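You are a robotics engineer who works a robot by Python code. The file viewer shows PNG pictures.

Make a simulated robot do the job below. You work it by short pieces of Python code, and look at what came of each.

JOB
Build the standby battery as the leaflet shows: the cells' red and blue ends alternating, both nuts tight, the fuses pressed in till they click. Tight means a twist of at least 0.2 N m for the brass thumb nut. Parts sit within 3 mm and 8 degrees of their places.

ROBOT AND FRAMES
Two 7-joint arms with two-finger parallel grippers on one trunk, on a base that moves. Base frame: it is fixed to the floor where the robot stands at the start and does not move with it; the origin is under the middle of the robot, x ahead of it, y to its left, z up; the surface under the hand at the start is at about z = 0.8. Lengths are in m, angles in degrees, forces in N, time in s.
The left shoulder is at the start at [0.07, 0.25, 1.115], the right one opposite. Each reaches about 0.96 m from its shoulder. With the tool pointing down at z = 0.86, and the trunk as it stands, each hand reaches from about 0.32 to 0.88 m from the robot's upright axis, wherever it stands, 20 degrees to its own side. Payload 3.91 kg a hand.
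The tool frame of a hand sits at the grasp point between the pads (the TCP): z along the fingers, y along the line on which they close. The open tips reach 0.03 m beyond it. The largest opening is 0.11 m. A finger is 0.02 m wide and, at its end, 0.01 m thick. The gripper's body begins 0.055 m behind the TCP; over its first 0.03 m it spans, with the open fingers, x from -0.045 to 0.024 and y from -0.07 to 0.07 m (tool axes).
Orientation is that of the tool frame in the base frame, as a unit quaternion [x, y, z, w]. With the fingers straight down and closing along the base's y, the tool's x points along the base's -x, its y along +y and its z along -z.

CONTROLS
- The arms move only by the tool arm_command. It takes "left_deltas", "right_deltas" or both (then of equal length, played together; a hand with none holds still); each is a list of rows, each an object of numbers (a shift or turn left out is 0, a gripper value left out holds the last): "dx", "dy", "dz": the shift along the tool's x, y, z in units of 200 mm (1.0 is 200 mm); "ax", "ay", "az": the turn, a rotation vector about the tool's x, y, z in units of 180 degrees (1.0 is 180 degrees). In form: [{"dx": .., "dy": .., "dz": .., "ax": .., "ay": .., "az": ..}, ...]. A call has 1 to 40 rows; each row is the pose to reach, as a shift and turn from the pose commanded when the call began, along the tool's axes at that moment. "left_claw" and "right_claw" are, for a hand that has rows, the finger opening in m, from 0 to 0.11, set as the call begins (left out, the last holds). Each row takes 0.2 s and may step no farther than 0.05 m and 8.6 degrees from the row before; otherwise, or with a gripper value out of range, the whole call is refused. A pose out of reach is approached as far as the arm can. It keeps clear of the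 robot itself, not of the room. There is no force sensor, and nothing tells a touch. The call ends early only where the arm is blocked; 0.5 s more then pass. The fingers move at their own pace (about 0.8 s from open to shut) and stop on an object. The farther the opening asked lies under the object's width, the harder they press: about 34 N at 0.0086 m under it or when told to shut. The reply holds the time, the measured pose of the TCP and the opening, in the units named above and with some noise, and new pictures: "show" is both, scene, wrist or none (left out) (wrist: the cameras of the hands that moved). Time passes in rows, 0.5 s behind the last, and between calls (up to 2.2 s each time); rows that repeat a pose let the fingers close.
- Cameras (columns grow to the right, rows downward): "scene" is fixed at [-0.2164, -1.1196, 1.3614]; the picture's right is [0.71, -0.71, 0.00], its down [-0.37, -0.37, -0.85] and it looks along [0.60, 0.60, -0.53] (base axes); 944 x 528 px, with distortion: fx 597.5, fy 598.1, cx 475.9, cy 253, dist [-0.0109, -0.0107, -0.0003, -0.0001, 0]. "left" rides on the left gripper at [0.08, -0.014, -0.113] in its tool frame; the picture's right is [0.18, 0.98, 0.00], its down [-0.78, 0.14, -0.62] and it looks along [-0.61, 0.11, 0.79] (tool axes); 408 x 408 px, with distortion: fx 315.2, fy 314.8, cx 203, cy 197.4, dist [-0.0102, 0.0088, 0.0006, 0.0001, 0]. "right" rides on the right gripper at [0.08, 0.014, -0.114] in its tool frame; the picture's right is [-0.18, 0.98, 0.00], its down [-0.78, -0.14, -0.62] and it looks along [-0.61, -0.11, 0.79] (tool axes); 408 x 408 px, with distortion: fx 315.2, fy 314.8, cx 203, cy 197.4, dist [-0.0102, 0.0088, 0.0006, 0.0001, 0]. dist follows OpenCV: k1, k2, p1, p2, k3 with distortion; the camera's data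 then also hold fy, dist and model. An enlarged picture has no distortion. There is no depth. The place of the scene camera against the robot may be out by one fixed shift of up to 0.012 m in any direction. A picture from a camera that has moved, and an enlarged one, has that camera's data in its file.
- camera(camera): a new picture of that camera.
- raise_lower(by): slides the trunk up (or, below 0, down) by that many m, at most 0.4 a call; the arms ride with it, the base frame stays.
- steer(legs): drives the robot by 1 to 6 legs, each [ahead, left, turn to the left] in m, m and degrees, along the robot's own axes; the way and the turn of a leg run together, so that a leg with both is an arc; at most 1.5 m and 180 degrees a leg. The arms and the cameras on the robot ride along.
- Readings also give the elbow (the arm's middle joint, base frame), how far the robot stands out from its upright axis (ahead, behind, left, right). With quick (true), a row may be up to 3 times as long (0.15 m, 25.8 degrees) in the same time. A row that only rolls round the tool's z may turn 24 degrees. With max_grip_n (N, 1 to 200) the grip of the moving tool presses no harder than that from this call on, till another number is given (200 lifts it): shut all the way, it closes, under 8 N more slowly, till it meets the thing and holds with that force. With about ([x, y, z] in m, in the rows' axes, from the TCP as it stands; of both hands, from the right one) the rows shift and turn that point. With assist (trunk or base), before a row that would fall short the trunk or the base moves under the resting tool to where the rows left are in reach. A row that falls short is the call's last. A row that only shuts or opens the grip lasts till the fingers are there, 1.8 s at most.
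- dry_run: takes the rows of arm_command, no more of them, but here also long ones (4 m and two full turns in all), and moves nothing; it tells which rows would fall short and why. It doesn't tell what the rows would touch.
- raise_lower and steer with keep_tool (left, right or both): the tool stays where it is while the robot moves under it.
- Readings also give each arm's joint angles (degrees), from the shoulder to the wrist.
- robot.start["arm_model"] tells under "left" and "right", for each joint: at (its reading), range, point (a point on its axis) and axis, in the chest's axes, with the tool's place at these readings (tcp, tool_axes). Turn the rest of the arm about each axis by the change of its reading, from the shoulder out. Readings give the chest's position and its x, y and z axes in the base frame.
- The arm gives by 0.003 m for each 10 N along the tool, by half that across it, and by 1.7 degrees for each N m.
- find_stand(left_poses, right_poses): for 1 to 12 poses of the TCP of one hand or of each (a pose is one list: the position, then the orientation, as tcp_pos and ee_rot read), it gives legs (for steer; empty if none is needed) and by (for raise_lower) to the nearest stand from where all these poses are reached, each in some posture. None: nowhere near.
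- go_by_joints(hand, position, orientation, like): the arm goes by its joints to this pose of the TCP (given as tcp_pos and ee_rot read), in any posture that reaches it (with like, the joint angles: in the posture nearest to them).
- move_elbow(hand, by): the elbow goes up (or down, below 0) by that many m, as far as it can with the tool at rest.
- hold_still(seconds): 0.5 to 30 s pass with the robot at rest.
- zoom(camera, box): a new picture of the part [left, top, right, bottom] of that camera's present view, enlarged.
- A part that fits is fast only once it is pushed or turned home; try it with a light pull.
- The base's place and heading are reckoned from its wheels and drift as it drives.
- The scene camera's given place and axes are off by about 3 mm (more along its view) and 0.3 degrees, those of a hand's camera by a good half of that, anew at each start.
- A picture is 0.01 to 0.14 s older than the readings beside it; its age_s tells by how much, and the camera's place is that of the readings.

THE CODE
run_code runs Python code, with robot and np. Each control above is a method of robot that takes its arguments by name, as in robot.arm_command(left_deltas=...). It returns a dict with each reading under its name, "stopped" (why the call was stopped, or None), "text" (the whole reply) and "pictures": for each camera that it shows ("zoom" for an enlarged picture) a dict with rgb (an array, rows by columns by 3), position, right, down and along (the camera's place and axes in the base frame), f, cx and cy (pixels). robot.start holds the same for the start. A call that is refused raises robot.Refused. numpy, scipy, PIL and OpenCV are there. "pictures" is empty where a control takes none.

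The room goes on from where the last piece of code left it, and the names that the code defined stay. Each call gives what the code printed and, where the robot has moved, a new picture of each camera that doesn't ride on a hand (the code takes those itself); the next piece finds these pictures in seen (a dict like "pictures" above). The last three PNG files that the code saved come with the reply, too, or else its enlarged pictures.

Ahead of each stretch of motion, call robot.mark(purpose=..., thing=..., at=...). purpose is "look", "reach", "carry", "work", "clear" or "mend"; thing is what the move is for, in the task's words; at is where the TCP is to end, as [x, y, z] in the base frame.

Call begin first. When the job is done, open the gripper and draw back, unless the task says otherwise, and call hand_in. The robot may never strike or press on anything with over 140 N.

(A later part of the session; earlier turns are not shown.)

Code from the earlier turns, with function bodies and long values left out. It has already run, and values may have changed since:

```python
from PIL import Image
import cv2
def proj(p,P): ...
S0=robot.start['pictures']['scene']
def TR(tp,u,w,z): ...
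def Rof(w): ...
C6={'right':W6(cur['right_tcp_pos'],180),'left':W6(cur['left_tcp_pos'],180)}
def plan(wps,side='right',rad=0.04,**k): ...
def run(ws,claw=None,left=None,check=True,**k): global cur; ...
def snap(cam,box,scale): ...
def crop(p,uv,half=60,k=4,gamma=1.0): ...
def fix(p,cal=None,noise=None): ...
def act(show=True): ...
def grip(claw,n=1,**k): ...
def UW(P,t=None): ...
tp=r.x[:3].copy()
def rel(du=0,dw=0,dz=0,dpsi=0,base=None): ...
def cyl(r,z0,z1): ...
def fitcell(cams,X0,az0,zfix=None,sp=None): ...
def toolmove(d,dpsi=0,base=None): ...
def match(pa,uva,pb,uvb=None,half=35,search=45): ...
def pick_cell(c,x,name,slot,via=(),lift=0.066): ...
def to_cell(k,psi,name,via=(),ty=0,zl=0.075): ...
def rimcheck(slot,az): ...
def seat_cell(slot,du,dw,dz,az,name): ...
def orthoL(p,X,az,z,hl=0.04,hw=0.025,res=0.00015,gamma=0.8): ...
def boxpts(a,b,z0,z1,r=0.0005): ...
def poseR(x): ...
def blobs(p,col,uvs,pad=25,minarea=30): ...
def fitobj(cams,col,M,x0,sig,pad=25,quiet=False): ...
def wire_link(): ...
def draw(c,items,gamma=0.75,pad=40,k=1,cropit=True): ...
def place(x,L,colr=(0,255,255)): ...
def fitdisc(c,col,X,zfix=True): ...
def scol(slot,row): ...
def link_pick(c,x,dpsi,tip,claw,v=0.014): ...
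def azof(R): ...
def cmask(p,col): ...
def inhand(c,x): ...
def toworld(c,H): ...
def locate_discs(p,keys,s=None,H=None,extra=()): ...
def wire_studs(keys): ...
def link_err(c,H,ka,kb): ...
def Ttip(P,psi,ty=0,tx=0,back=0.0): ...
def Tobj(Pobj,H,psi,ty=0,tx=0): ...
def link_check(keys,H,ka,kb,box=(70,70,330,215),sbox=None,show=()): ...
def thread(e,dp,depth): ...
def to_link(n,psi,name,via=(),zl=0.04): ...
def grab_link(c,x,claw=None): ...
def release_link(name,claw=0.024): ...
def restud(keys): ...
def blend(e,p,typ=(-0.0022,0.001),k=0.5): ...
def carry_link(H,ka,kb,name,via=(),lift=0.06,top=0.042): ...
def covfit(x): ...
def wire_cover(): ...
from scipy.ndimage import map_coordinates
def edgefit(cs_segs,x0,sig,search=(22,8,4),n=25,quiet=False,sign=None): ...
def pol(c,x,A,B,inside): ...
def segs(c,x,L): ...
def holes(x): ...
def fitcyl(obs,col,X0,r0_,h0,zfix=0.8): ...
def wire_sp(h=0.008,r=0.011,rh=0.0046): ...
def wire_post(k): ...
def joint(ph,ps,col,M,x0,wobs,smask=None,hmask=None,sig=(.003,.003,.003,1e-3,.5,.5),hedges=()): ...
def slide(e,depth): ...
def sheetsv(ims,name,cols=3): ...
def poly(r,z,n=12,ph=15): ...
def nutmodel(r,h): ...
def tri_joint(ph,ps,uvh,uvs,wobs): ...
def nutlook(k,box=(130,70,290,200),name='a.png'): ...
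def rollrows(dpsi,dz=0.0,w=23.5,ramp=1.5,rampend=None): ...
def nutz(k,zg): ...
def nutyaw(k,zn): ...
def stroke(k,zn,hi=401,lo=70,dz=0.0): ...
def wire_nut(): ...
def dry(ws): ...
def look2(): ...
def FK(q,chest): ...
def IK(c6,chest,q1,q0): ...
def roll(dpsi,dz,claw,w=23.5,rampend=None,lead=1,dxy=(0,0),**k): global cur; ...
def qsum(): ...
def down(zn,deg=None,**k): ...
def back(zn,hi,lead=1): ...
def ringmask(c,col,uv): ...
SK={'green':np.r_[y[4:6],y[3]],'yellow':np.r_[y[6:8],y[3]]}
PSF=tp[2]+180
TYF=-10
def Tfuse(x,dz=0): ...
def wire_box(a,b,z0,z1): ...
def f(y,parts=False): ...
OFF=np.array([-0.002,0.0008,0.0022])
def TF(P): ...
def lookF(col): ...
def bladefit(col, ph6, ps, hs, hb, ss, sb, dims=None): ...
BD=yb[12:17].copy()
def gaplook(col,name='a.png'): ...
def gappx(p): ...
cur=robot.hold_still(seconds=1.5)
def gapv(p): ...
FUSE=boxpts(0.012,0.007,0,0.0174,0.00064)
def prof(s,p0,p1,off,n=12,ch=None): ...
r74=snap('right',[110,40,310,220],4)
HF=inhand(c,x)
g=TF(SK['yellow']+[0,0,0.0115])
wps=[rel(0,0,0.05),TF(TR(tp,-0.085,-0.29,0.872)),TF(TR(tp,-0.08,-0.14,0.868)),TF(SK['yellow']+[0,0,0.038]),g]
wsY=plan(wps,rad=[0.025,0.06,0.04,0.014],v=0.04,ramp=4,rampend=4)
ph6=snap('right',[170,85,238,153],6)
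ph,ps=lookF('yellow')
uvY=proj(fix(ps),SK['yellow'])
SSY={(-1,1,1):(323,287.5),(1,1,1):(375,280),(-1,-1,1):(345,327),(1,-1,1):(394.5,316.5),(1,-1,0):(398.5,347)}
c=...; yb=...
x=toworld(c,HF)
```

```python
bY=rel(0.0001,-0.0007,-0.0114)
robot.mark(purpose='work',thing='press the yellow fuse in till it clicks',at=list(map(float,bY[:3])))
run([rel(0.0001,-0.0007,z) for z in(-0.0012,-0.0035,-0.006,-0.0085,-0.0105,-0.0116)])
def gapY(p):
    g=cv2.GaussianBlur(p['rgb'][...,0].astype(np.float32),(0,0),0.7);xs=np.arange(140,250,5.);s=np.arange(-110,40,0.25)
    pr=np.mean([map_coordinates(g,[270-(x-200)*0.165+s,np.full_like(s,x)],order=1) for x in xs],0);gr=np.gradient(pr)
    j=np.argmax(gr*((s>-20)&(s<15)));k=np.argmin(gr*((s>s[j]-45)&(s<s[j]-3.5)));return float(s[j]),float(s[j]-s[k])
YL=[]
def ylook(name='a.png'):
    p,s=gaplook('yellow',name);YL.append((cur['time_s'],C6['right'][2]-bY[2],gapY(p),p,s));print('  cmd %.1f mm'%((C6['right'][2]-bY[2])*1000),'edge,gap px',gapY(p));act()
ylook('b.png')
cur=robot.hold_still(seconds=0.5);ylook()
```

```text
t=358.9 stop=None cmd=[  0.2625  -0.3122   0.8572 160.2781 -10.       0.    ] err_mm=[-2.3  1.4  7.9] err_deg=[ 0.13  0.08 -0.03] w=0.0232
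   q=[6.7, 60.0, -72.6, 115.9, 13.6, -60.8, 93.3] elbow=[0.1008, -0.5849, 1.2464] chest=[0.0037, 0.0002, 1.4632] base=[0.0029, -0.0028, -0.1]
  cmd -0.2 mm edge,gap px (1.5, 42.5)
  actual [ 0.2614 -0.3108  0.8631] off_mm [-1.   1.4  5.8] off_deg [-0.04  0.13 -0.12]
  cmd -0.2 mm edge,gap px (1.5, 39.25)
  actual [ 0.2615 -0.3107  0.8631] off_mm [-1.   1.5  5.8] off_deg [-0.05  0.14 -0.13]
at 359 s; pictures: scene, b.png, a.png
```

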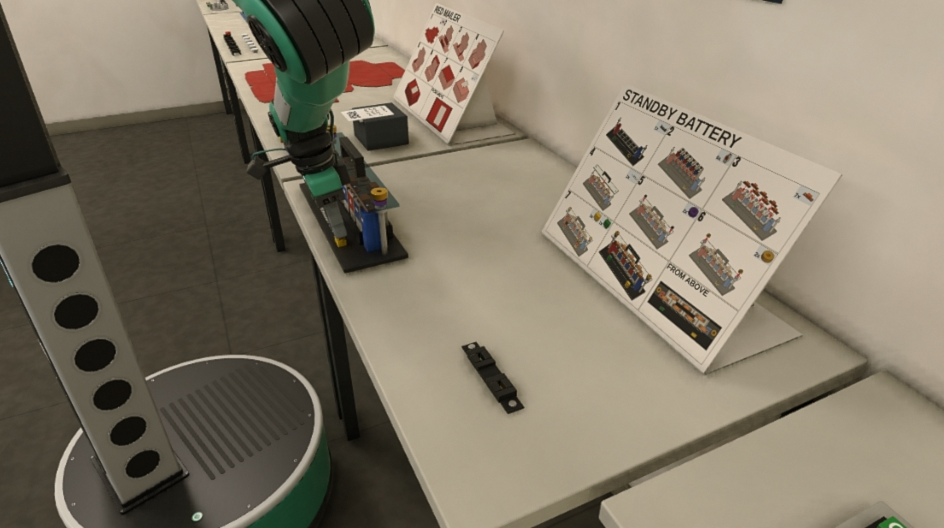

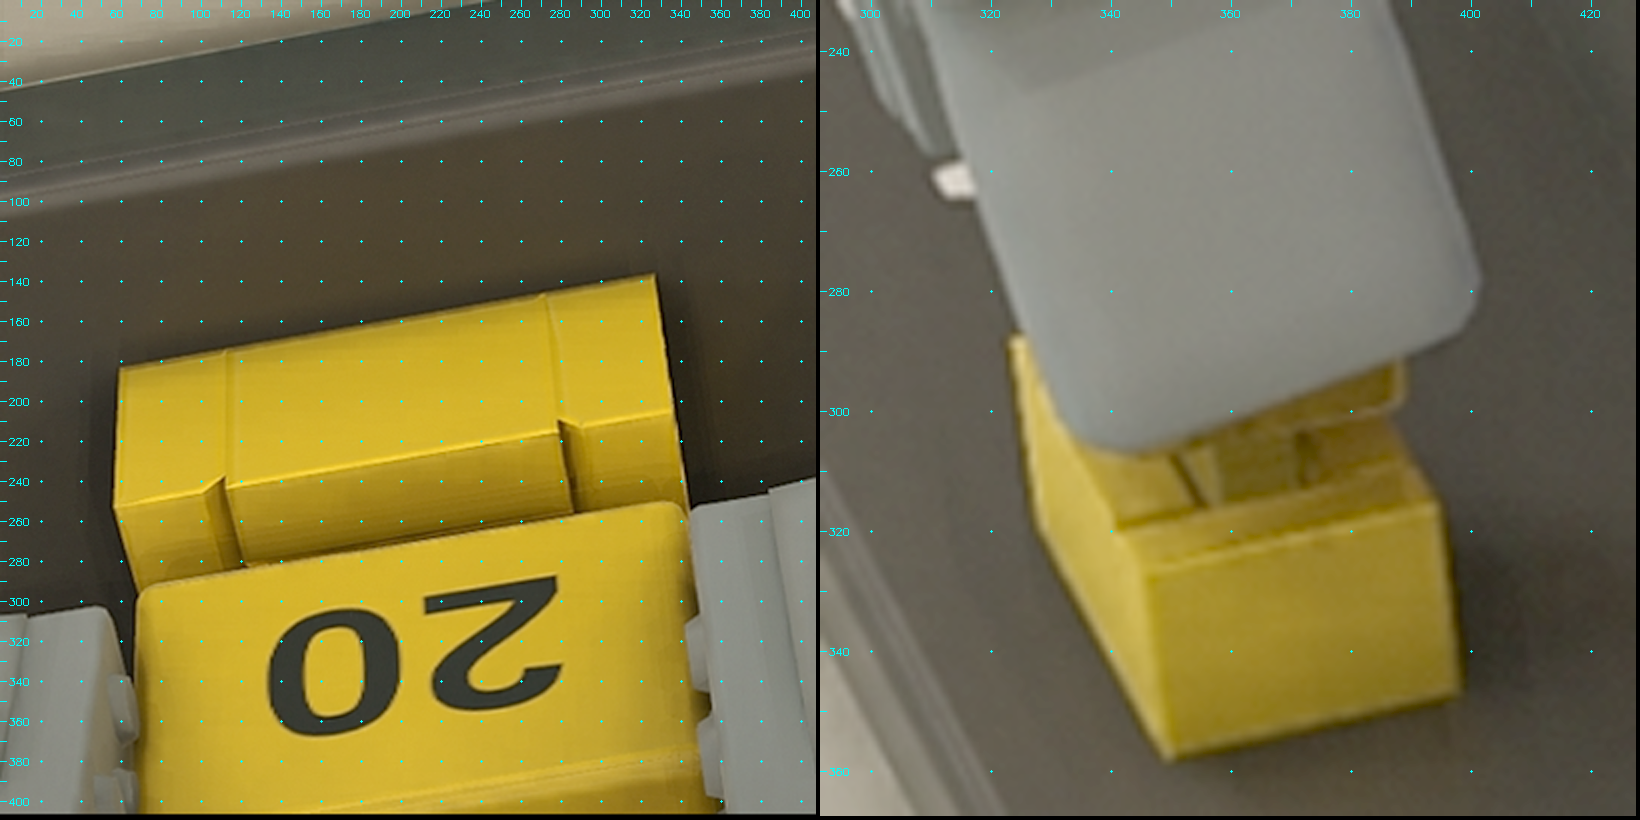

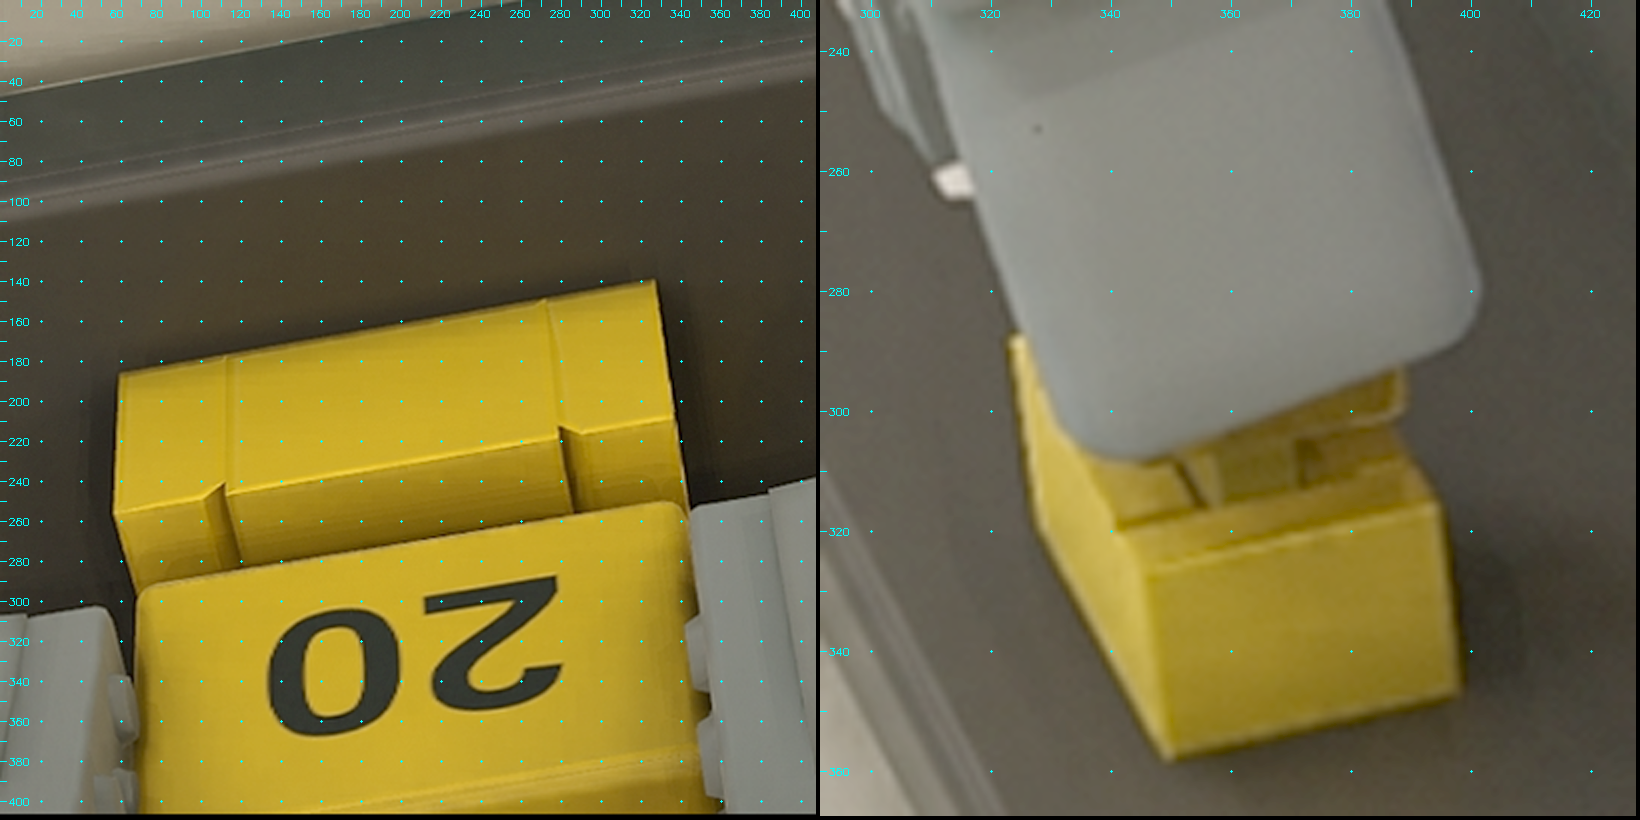

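```python
run([rel(0.0008*t,0,-0.0142*t) for t in(0.15,0.32,0.5,0.68,0.85,1.0)])
ylook('b.png')
cur=robot.hold_still(seconds=0.5);ylook()
```

```text
t=360.9 stop=None cmd=[  0.2632  -0.3125   0.843  160.2781 -10.       0.    ] err_mm=[-3.1  0.6 16.1] err_deg=[-0.44  0.06 -0.32] w=0.0232
   q=[7.6, 59.4, -73.7, 114.8, 13.2, -60.6, 93.9] elbow=[0.1015, -0.5846, 1.2425] chest=[0.0004, 0.0008, 1.4625] base=[0.0028, -0.0029, -0.1]
  cmd -14.4 mm edge,gap px (6.5, 8.75)
  actual [ 0.2611 -0.3107  0.8581] off_mm [-2.1  1.7 15.1] off_deg [-0.43 -0.1  -0.29]
  cmd -14.4 mm edge,gap px (9.5, 9.0)
  actual [ 0.2612 -0.3107  0.858 ] off_mm [-2.   1.8 15. ] off_deg [-0.43 -0.09 -0.28]
at 361 s; pictures: scene, b.png, a.png
```

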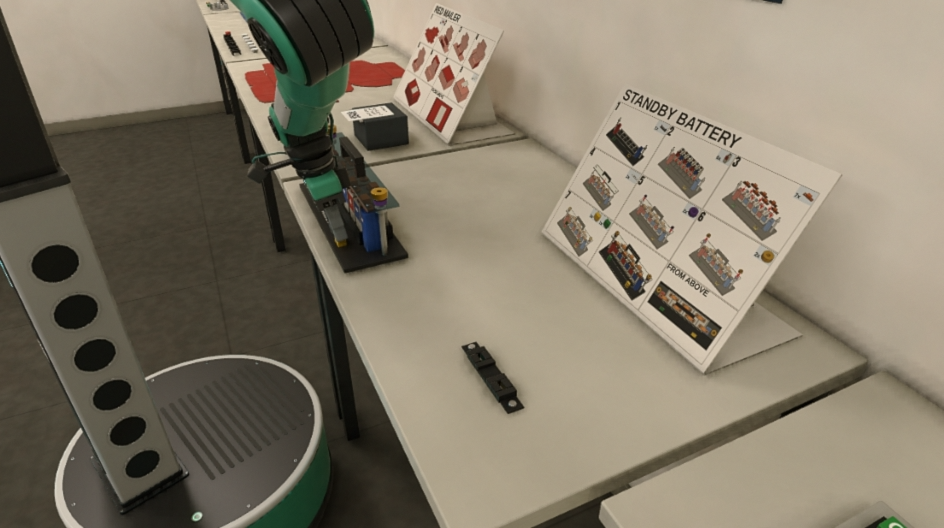

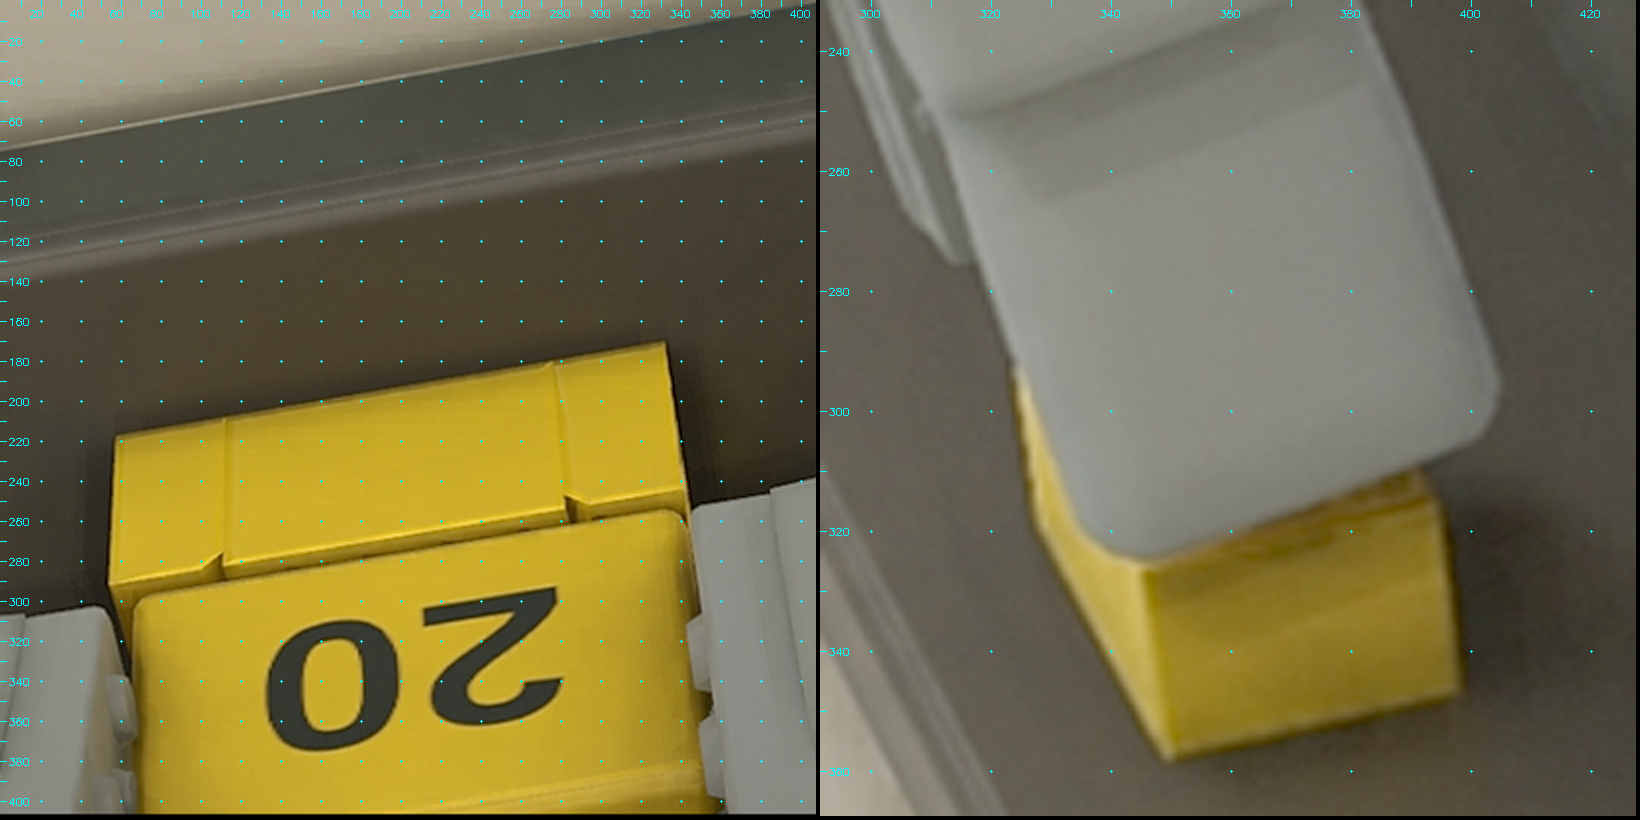

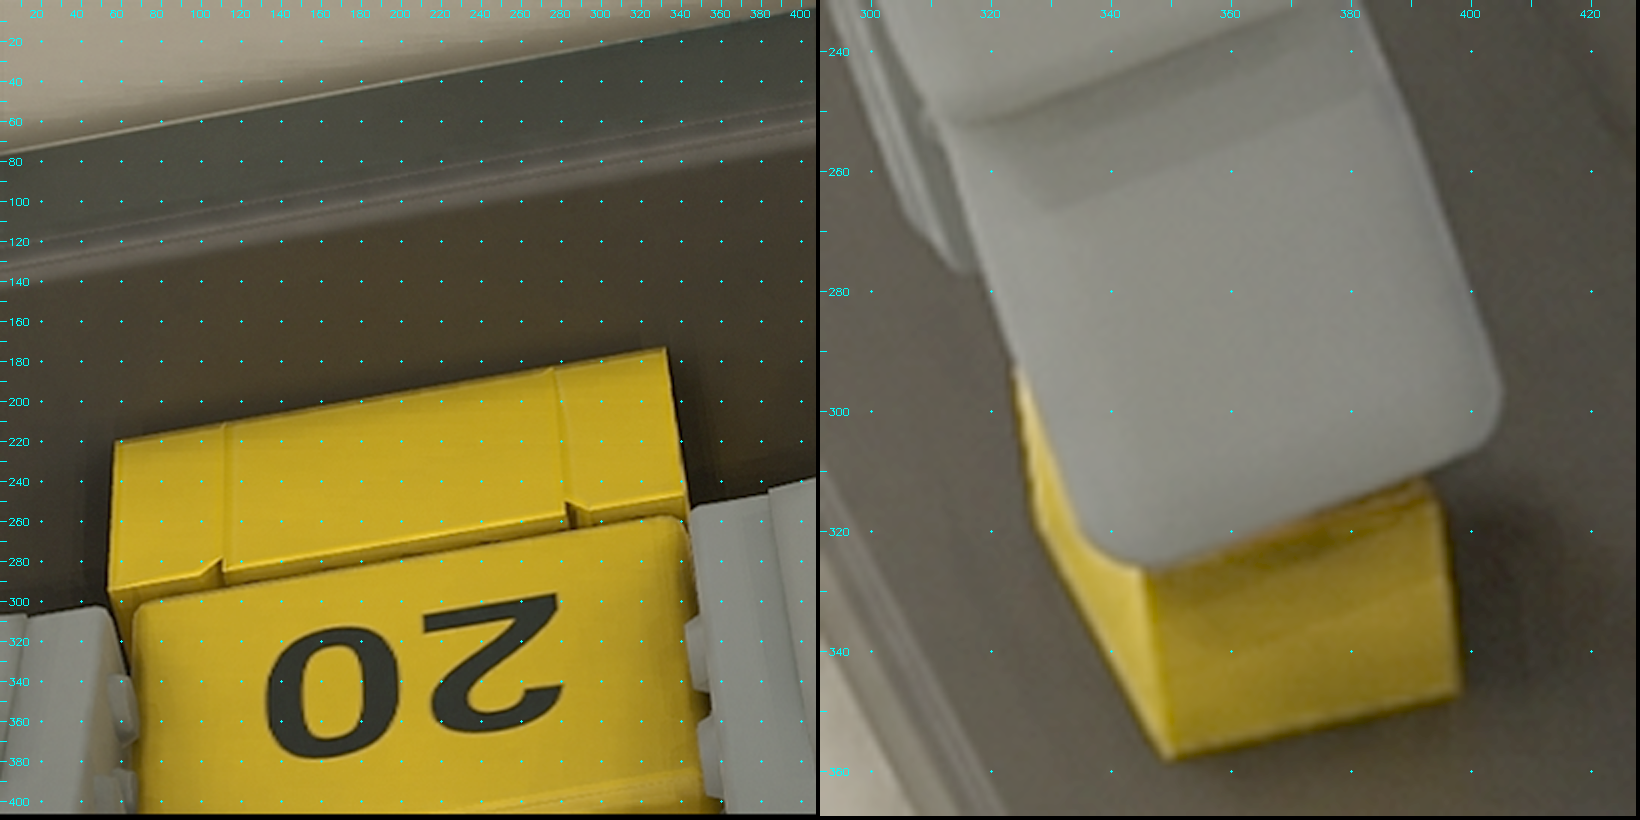

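```python
b=C6['right'].copy()
robot.mark(purpose='work',thing='check the yellow fuse with a light pull',at=list(map(float,bY[:3]+[0,0,0.002])))
run([rel(-0.0008*min(t,1),0,0.0131*t) for t in(0.3,0.6,0.85,1.05,1.17,1.25)])
ylook('b.png')
cur=robot.hold_still(seconds=0.5);ylook()
cur=robot.hold_still(seconds=1.0);ylook()
```

```text
t=362.7 stop=None cmd=[  0.2625  -0.3122   0.8594 160.2781 -10.       0.    ] err_mm=[-1.5  1.4 -0.2] err_deg=[-0.01  0.57 -0.17] w=0.0227
   q=[7.4, 59.8, -73.5, 115.5, 13.7, -60.6, 93.6] elbow=[0.1032, -0.5863, 1.2463] chest=[0.0049, -0.0012, 1.4609] base=[0.003, -0.0028, -0.1]
  cmd 2.0 mm edge,gap px (9.5, 19.25)
  actual [ 0.2617 -0.3106  0.8601] off_mm [-0.8  1.6  0.7] off_deg [ 0.    0.27 -0.16]
  cmd 2.0 mm edge,gap px (9.25, 24.5)
  actual [ 0.2616 -0.3106  0.8603] off_mm [-0.9  1.6  0.9] off_deg [ 0.    0.25 -0.17]
  cmd 2.0 mm edge,gap px (9.25, 24.5)
  actual [ 0.2616 -0.3106  0.8603] off_mm [-0.9  1.6  0.9] off_deg [-0.01  0.25 -0.17]
at 364 s; pictures: scene, b.png, a.png
```

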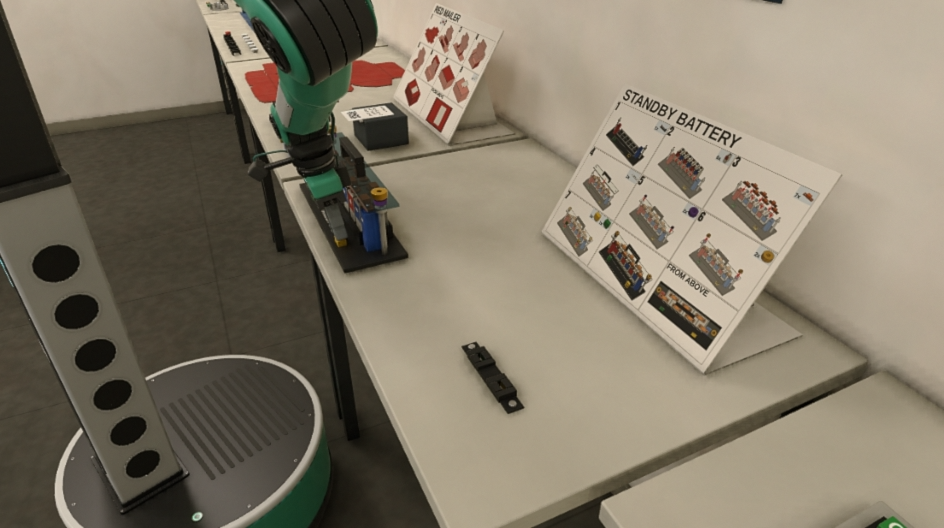

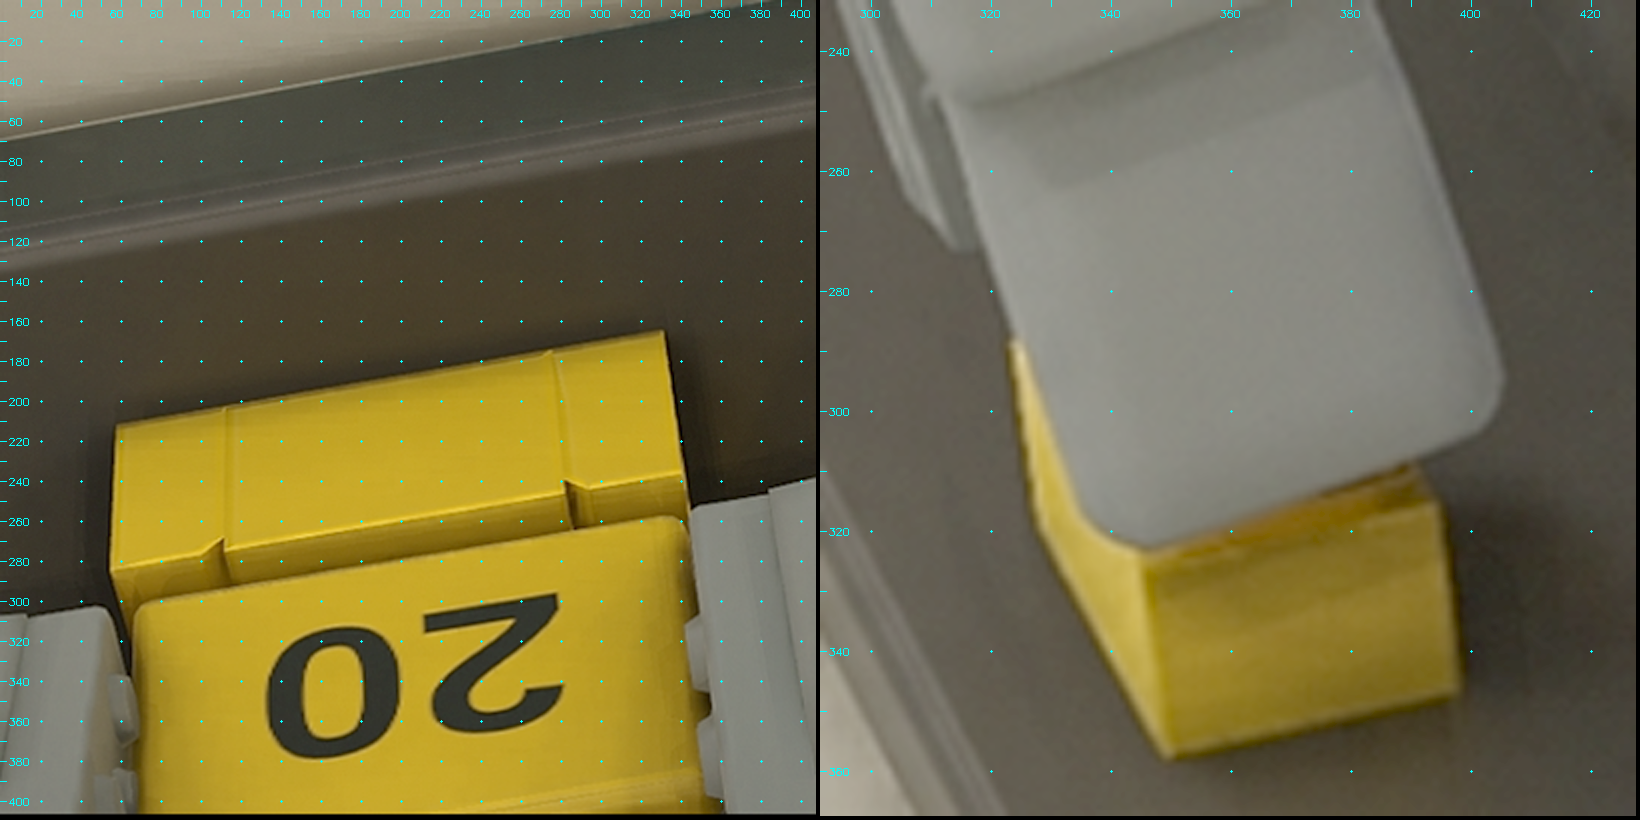

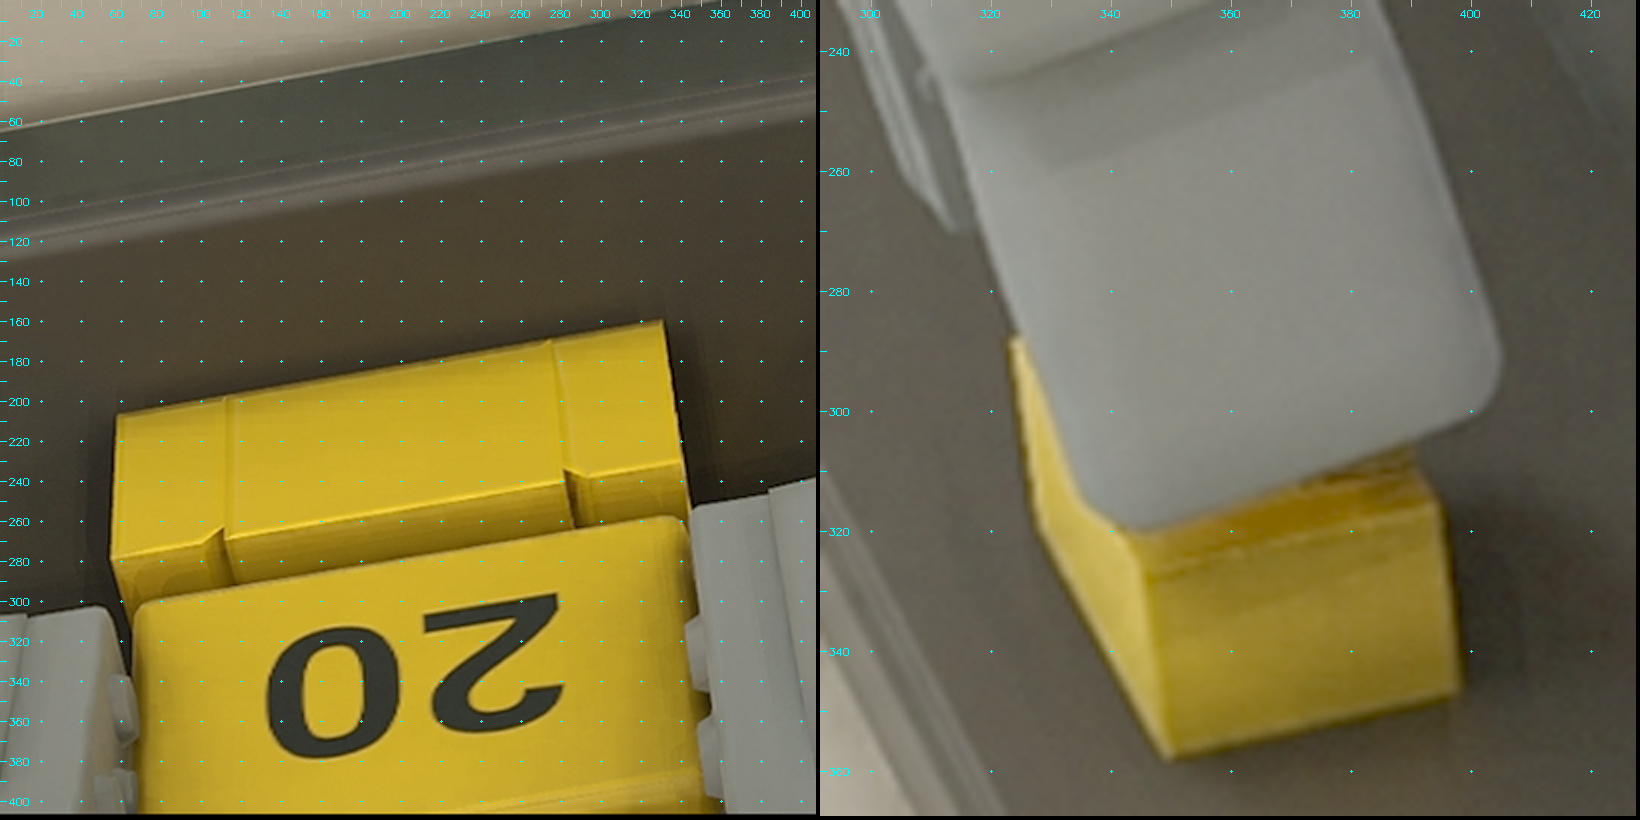

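```python
robot.mark(purpose='work',thing='press the yellow fuse home again',at=list(map(float,bY[:3]+[0,0,-0.002])))
run([rel(0.0008*t,0,-0.0168*t) for t in(0.15,0.35,0.55,0.75,0.9,1.0)])
ylook('b.png')
robot.mark(purpose='clear',thing='yellow fuse',at=list(map(float,bY[:3]+[0,0,0.03])))
run([rel(-0.0006*t,0,0.0098*t) for t in(0.4,0.75,1.0)])
grip(0.038)
ylook()
```

```text
t=365.6 stop=None cmd=[  0.2632  -0.3125   0.8426 160.2781 -10.       0.    ] err_mm=[-2.9  2.  16.7] err_deg=[-0.33  0.15 -0.09] w=0.0227
   q=[7.3, 59.4, -73.3, 114.7, 13.6, -60.5, 93.4] elbow=[0.1027, -0.5835, 1.246] chest=[0.001, 0.0002, 1.4622] base=[0.0028, -0.0028, -0.1]
  cmd -14.8 mm edge,gap px (9.5, 10.0)
  actual [ 0.2616 -0.31    0.8581] off_mm [-1.6  2.5 15.5] off_deg [-0.26  0.07 -0.2 ]
t=366.4 stop=None cmd=[  0.2627  -0.3123   0.8524 160.2781 -10.       0.    ] err_mm=[-2.3  1.6  7. ] err_deg=[-0.08  0.24 -0.05] w=0.0227
   q=[7.1, 59.6, -73.2, 115.1, 13.6, -60.3, 93.4] elbow=[0.1015, -0.584, 1.2431] chest=[0.0034, -0.0003, 1.4613] base=[0.003, -0.0028, -0.1]
t=368.0 stop=None cmd=[  0.2627  -0.3123   0.8524 160.2781 -10.       0.    ] err_mm=[0.4 0.8 3.8] err_deg=[ 0.05  0.33 -0.04] w=0.038
   q=[7.1, 59.5, -73.2, 114.5, 13.7, -59.9, 93.2] elbow=[0.1015, -0.584, 1.2431] chest=[0.0038, -0.0006, 1.4617] base=[0.0029, -0.0028, -0.1]
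  cmd -5.0 mm edge,gap px (7.75, 4.75)
  actual [ 0.2623 -0.3114  0.8559] off_mm [-0.4  0.9  3.5] off_deg [ 0.02  0.32 -0.18]
at 368 s; pictures: scene, b.png, a.png
```

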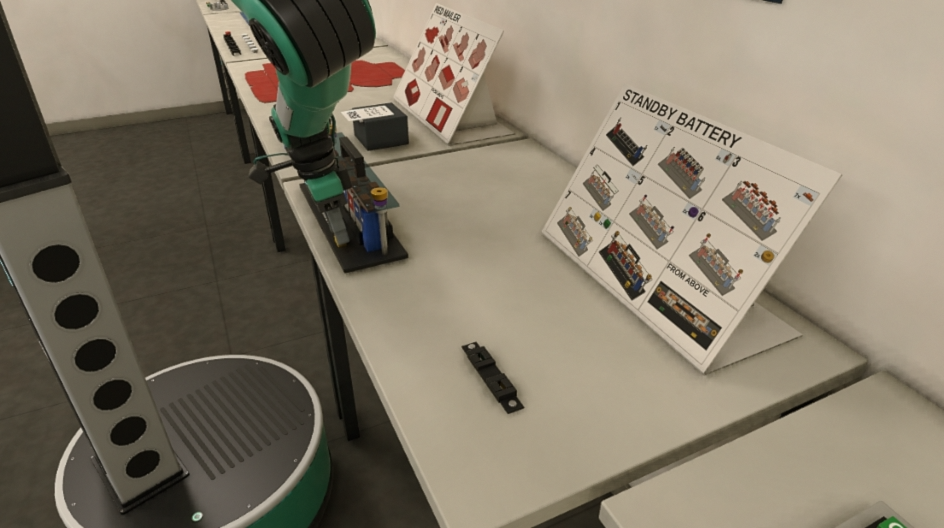

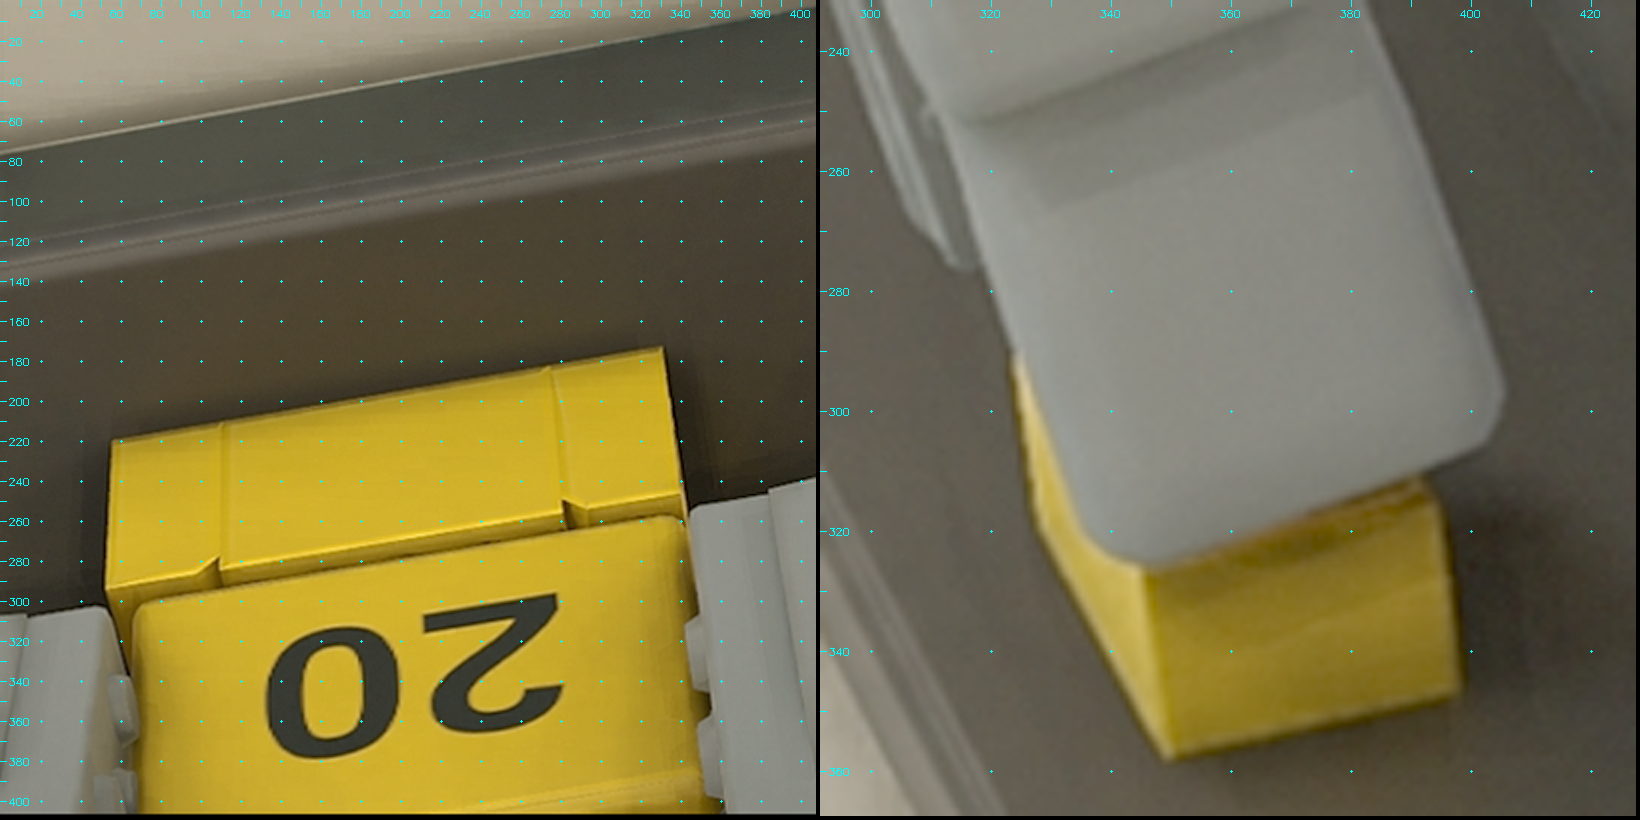

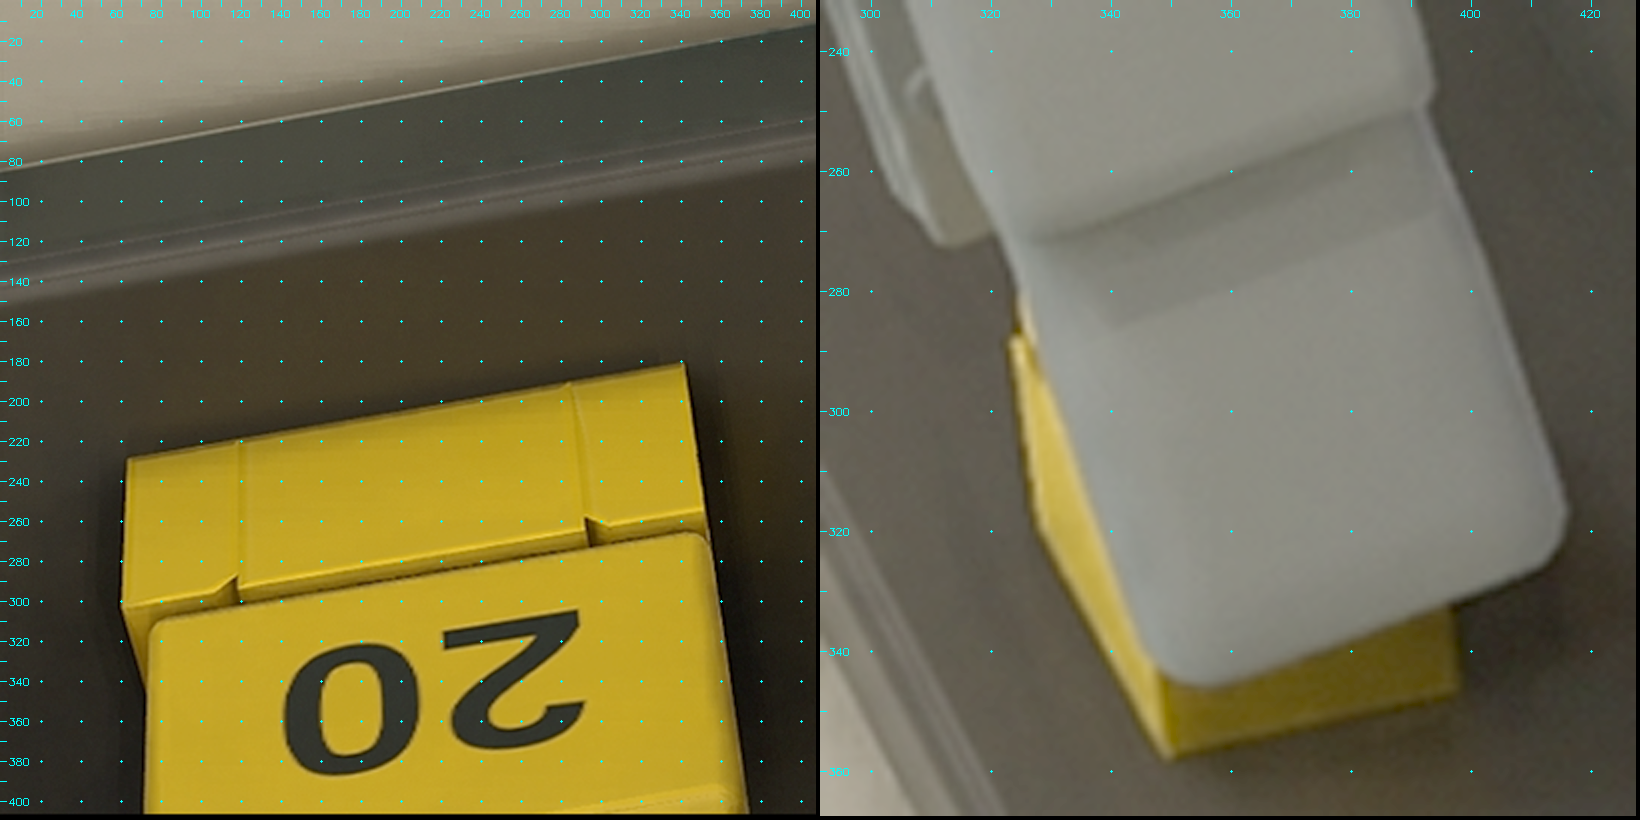

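```python
def gapAny(p,ch,y0,slope,lo=-60,hi=60):
    g=cv2.GaussianBlur(p['rgb'][...,ch].astype(np.float32),(0,0),0.7);xs=np.arange(150,250,5.);s=np.arange(lo-50,hi+10,0.25)
    pr=np.mean([map_coordinates(g,[y0-(x-200)*slope+s,np.full_like(s,x)],order=1) for x in xs],0);gr=np.gradient(pr)
    j=np.argmax(gr*((s>lo)&(s<hi)));k=np.argmin(gr*((s>s[j]-30)&(s<s[j]-3.5)));return float(s[j]),float(s[j]-s[k])
print(gapAny(YL[-1][3],0,290,0.165,-15,15))
OFF=np.array([-0.0015,0.001,0.0025])
TOPG=np.r_[TR(tp,-0.0604,0.1001,0.8233+0.0178+0.0005)]
HT=(np.array([0.007,0,0.03]),np.eye(3))
g=Tobj(TOPG+[0,0,0.005],HT,PSF,TYF)
run(plan([rel(-0.001,0.002,0.03)],v=0.015))
robot.mark(purpose='mend',thing='green fuse: press it home again from above',at=list(map(float,Tobj(TOPG,HT,PSF,TYF)[:3])))
ws=plan([Tobj(TR(tp,-0.066,-0.06,0.868),HT,PSF,TYF),Tobj(TR(tp,-0.064,0.07,0.868),HT,PSF,TYF),g+[0,0,0.012,0,0,0],g],rad=[0.02,0.025,0.008],v=0.035,rampend=3)
for w_ in ws: print(np.round(UW(w_[:3]+OFF+Rof(w_)@HT[0]),4))
run(ws,claw=0.0);act()
uv=proj(fix(S0),SK['green']);pg12=snap('right',[170,70,238,138],6);sg12=snap('scene',[uv[0]-60,uv[1]-50,uv[0]+60,uv[1]+30],6);pw=snap('right',[130,50,290,190],4)
sheetsv([pw['rgb'],crop(sg12,(355,255),90,3,0.6)],'a.png',2)
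sY2=snap('scene',[322,218,360,256],6)
sheetsv([crop(sY2,(114,114),100,5,0.7)],'b.png',1)
```

```text
(-0.25, 9.5)
t=369.0 stop=None cmd=[  0.2624  -0.31     0.8824 160.2781 -10.       0.    ] err_mm=[-1.6  1.   2.6] err_deg=[ 0.16  0.31 -0.03] w=0.038
   q=[7.3, 61.6, -72.3, 119.6, 14.8, -63.0, 93.4] elbow=[0.1039, -0.5931, 1.2582] chest=[0.0039, -0.0007, 1.4617] base=[0.0029, -0.0028, -0.1]
[-0.0669 -0.0875  0.8578]
[-0.066  -0.058   0.8666]
[-0.0655 -0.0272  0.868 ]
[-0.065   0.0037  0.868 ]
[-0.0645  0.0345  0.868 ]
[-0.0638  0.0653  0.8671]
[-0.0616  0.0903  0.8617]
[-0.0604  0.1001  0.8517]
[-0.0604  0.1001  0.8466]
t=371.8 stop=None cmd=[  0.3353  -0.1267   0.8749 160.2781 -10.       0.    ] err_mm=[-1.4  1.4  3.1] err_deg=[-0.24  0.02  0.04] w=0.0
   q=[17.4, 33.7, -74.6, 109.4, 15.3, -82.4, 93.2] elbow=[0.1766, -0.456, 1.137] chest=[0.0038, 0.0006, 1.4626] base=[0.0029, -0.0028, -0.1]
  actual [ 0.3332 -0.124   0.8783] off_mm [-2.2  2.7  3.5] off_deg [-0.31 -0.05 -0.2 ]
at 372 s; pictures: scene, a.png, b.png
```

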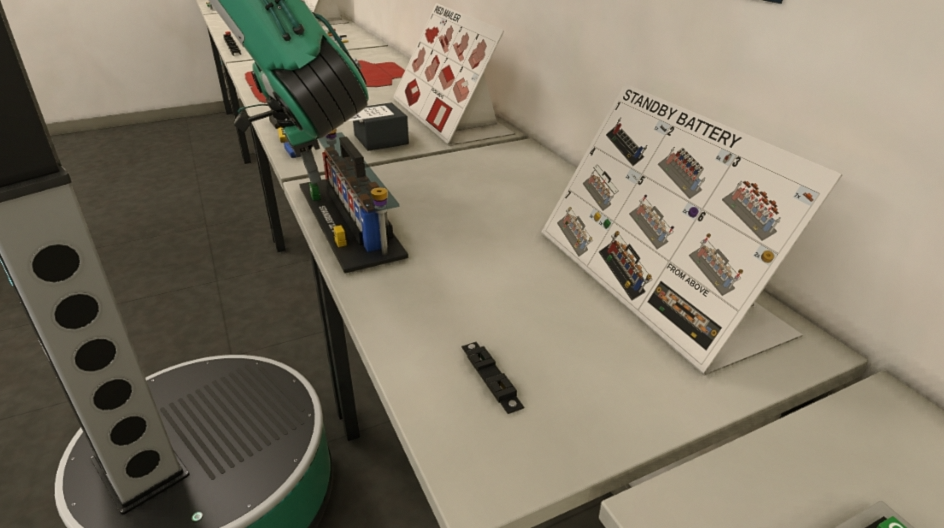

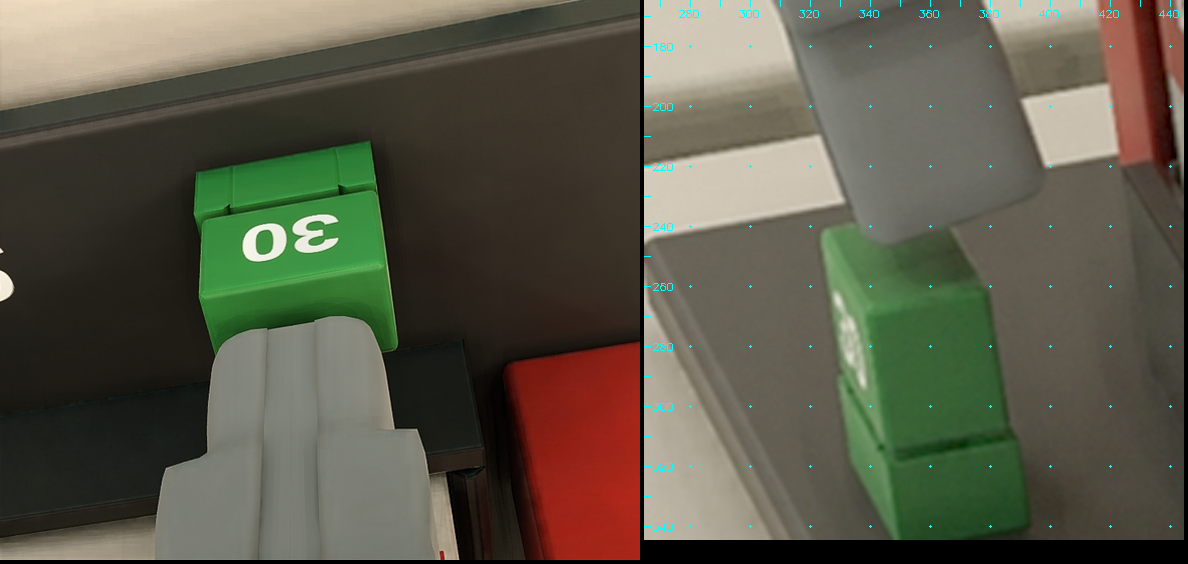

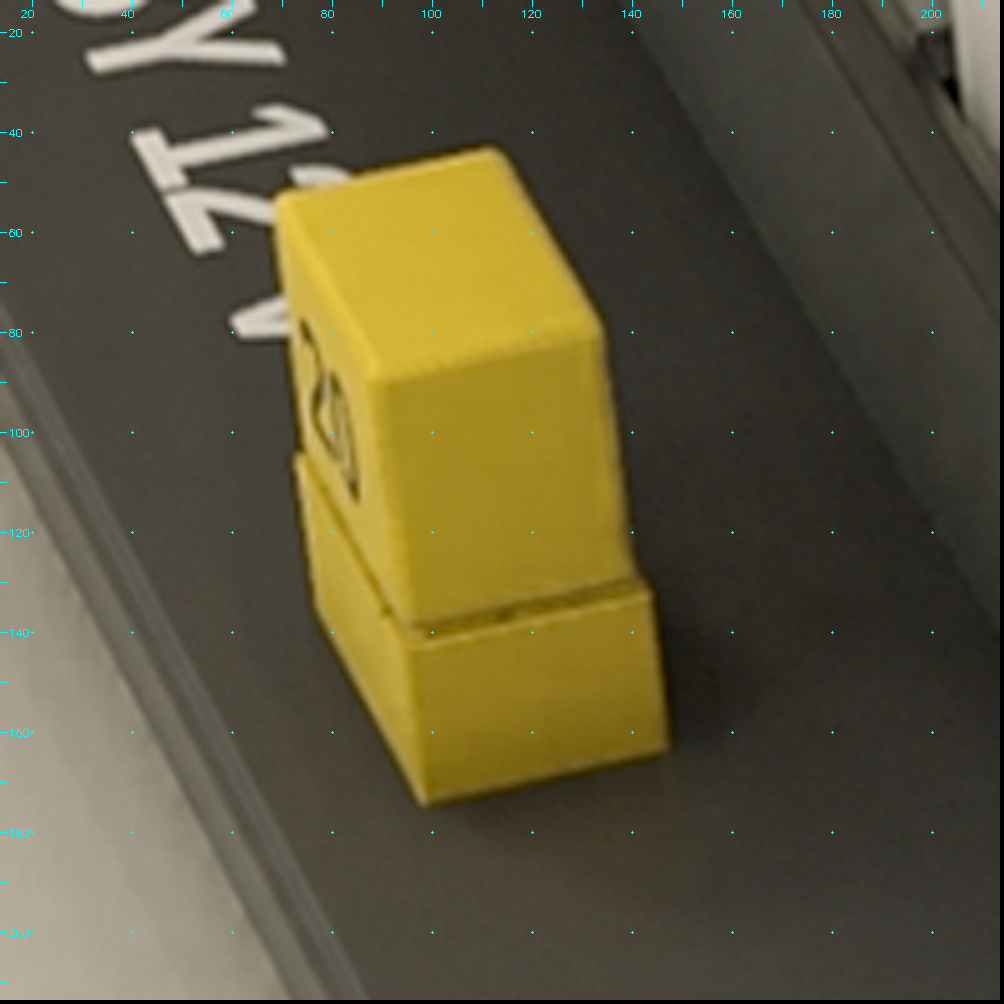

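```python
robot.mark(purpose='work',thing='press the green fuse home',at=list(map(float,C6['right'][:3]+[0,0,-0.006])))
ws=[rel(0.0005,-0.0003,-0.003),rel(0.001,-0.0005,-0.006)]+[rel(0.001+0.0012*t,-0.0005,-0.006-0.0155*t) for t in(0.18,0.38,0.58,0.76,0.9,1.0)]
run(ws);act()
pg13=snap('right',[170,70,238,138],6);sg13=snap('scene',[uv[0]-60,uv[1]-50,uv[0]+60,uv[1]+30],6)
sheetsv([crop(pg12,(204,204),204,2,0.7),crop(pg13,(204,204),204,2,0.7),crop(sg12,(358,290),68,6,0.55),crop(sg13,(358,290),68,6,0.55)],'a.png',2)
```

```text
t=373.6 stop=None cmd=[  0.3372  -0.1279   0.8534 160.2781 -10.       0.    ] err_mm=[-1.6  2.4 18.3] err_deg=[-0.47  0.06  0.02] w=0.0
   q=[17.4, 33.3, -74.2, 107.7, 15.8, -81.4, 92.3] elbow=[0.1786, -0.4537, 1.138] chest=[-0.0, 0.0003, 1.4624] base=[0.0028, -0.0029, -0.1]
  actual [ 0.336  -0.1259  0.8725] off_mm [-1.3  2.  19.2] off_deg [-0.36  0.11 -0.12]
at 374 s; pictures: scene, a.png
```

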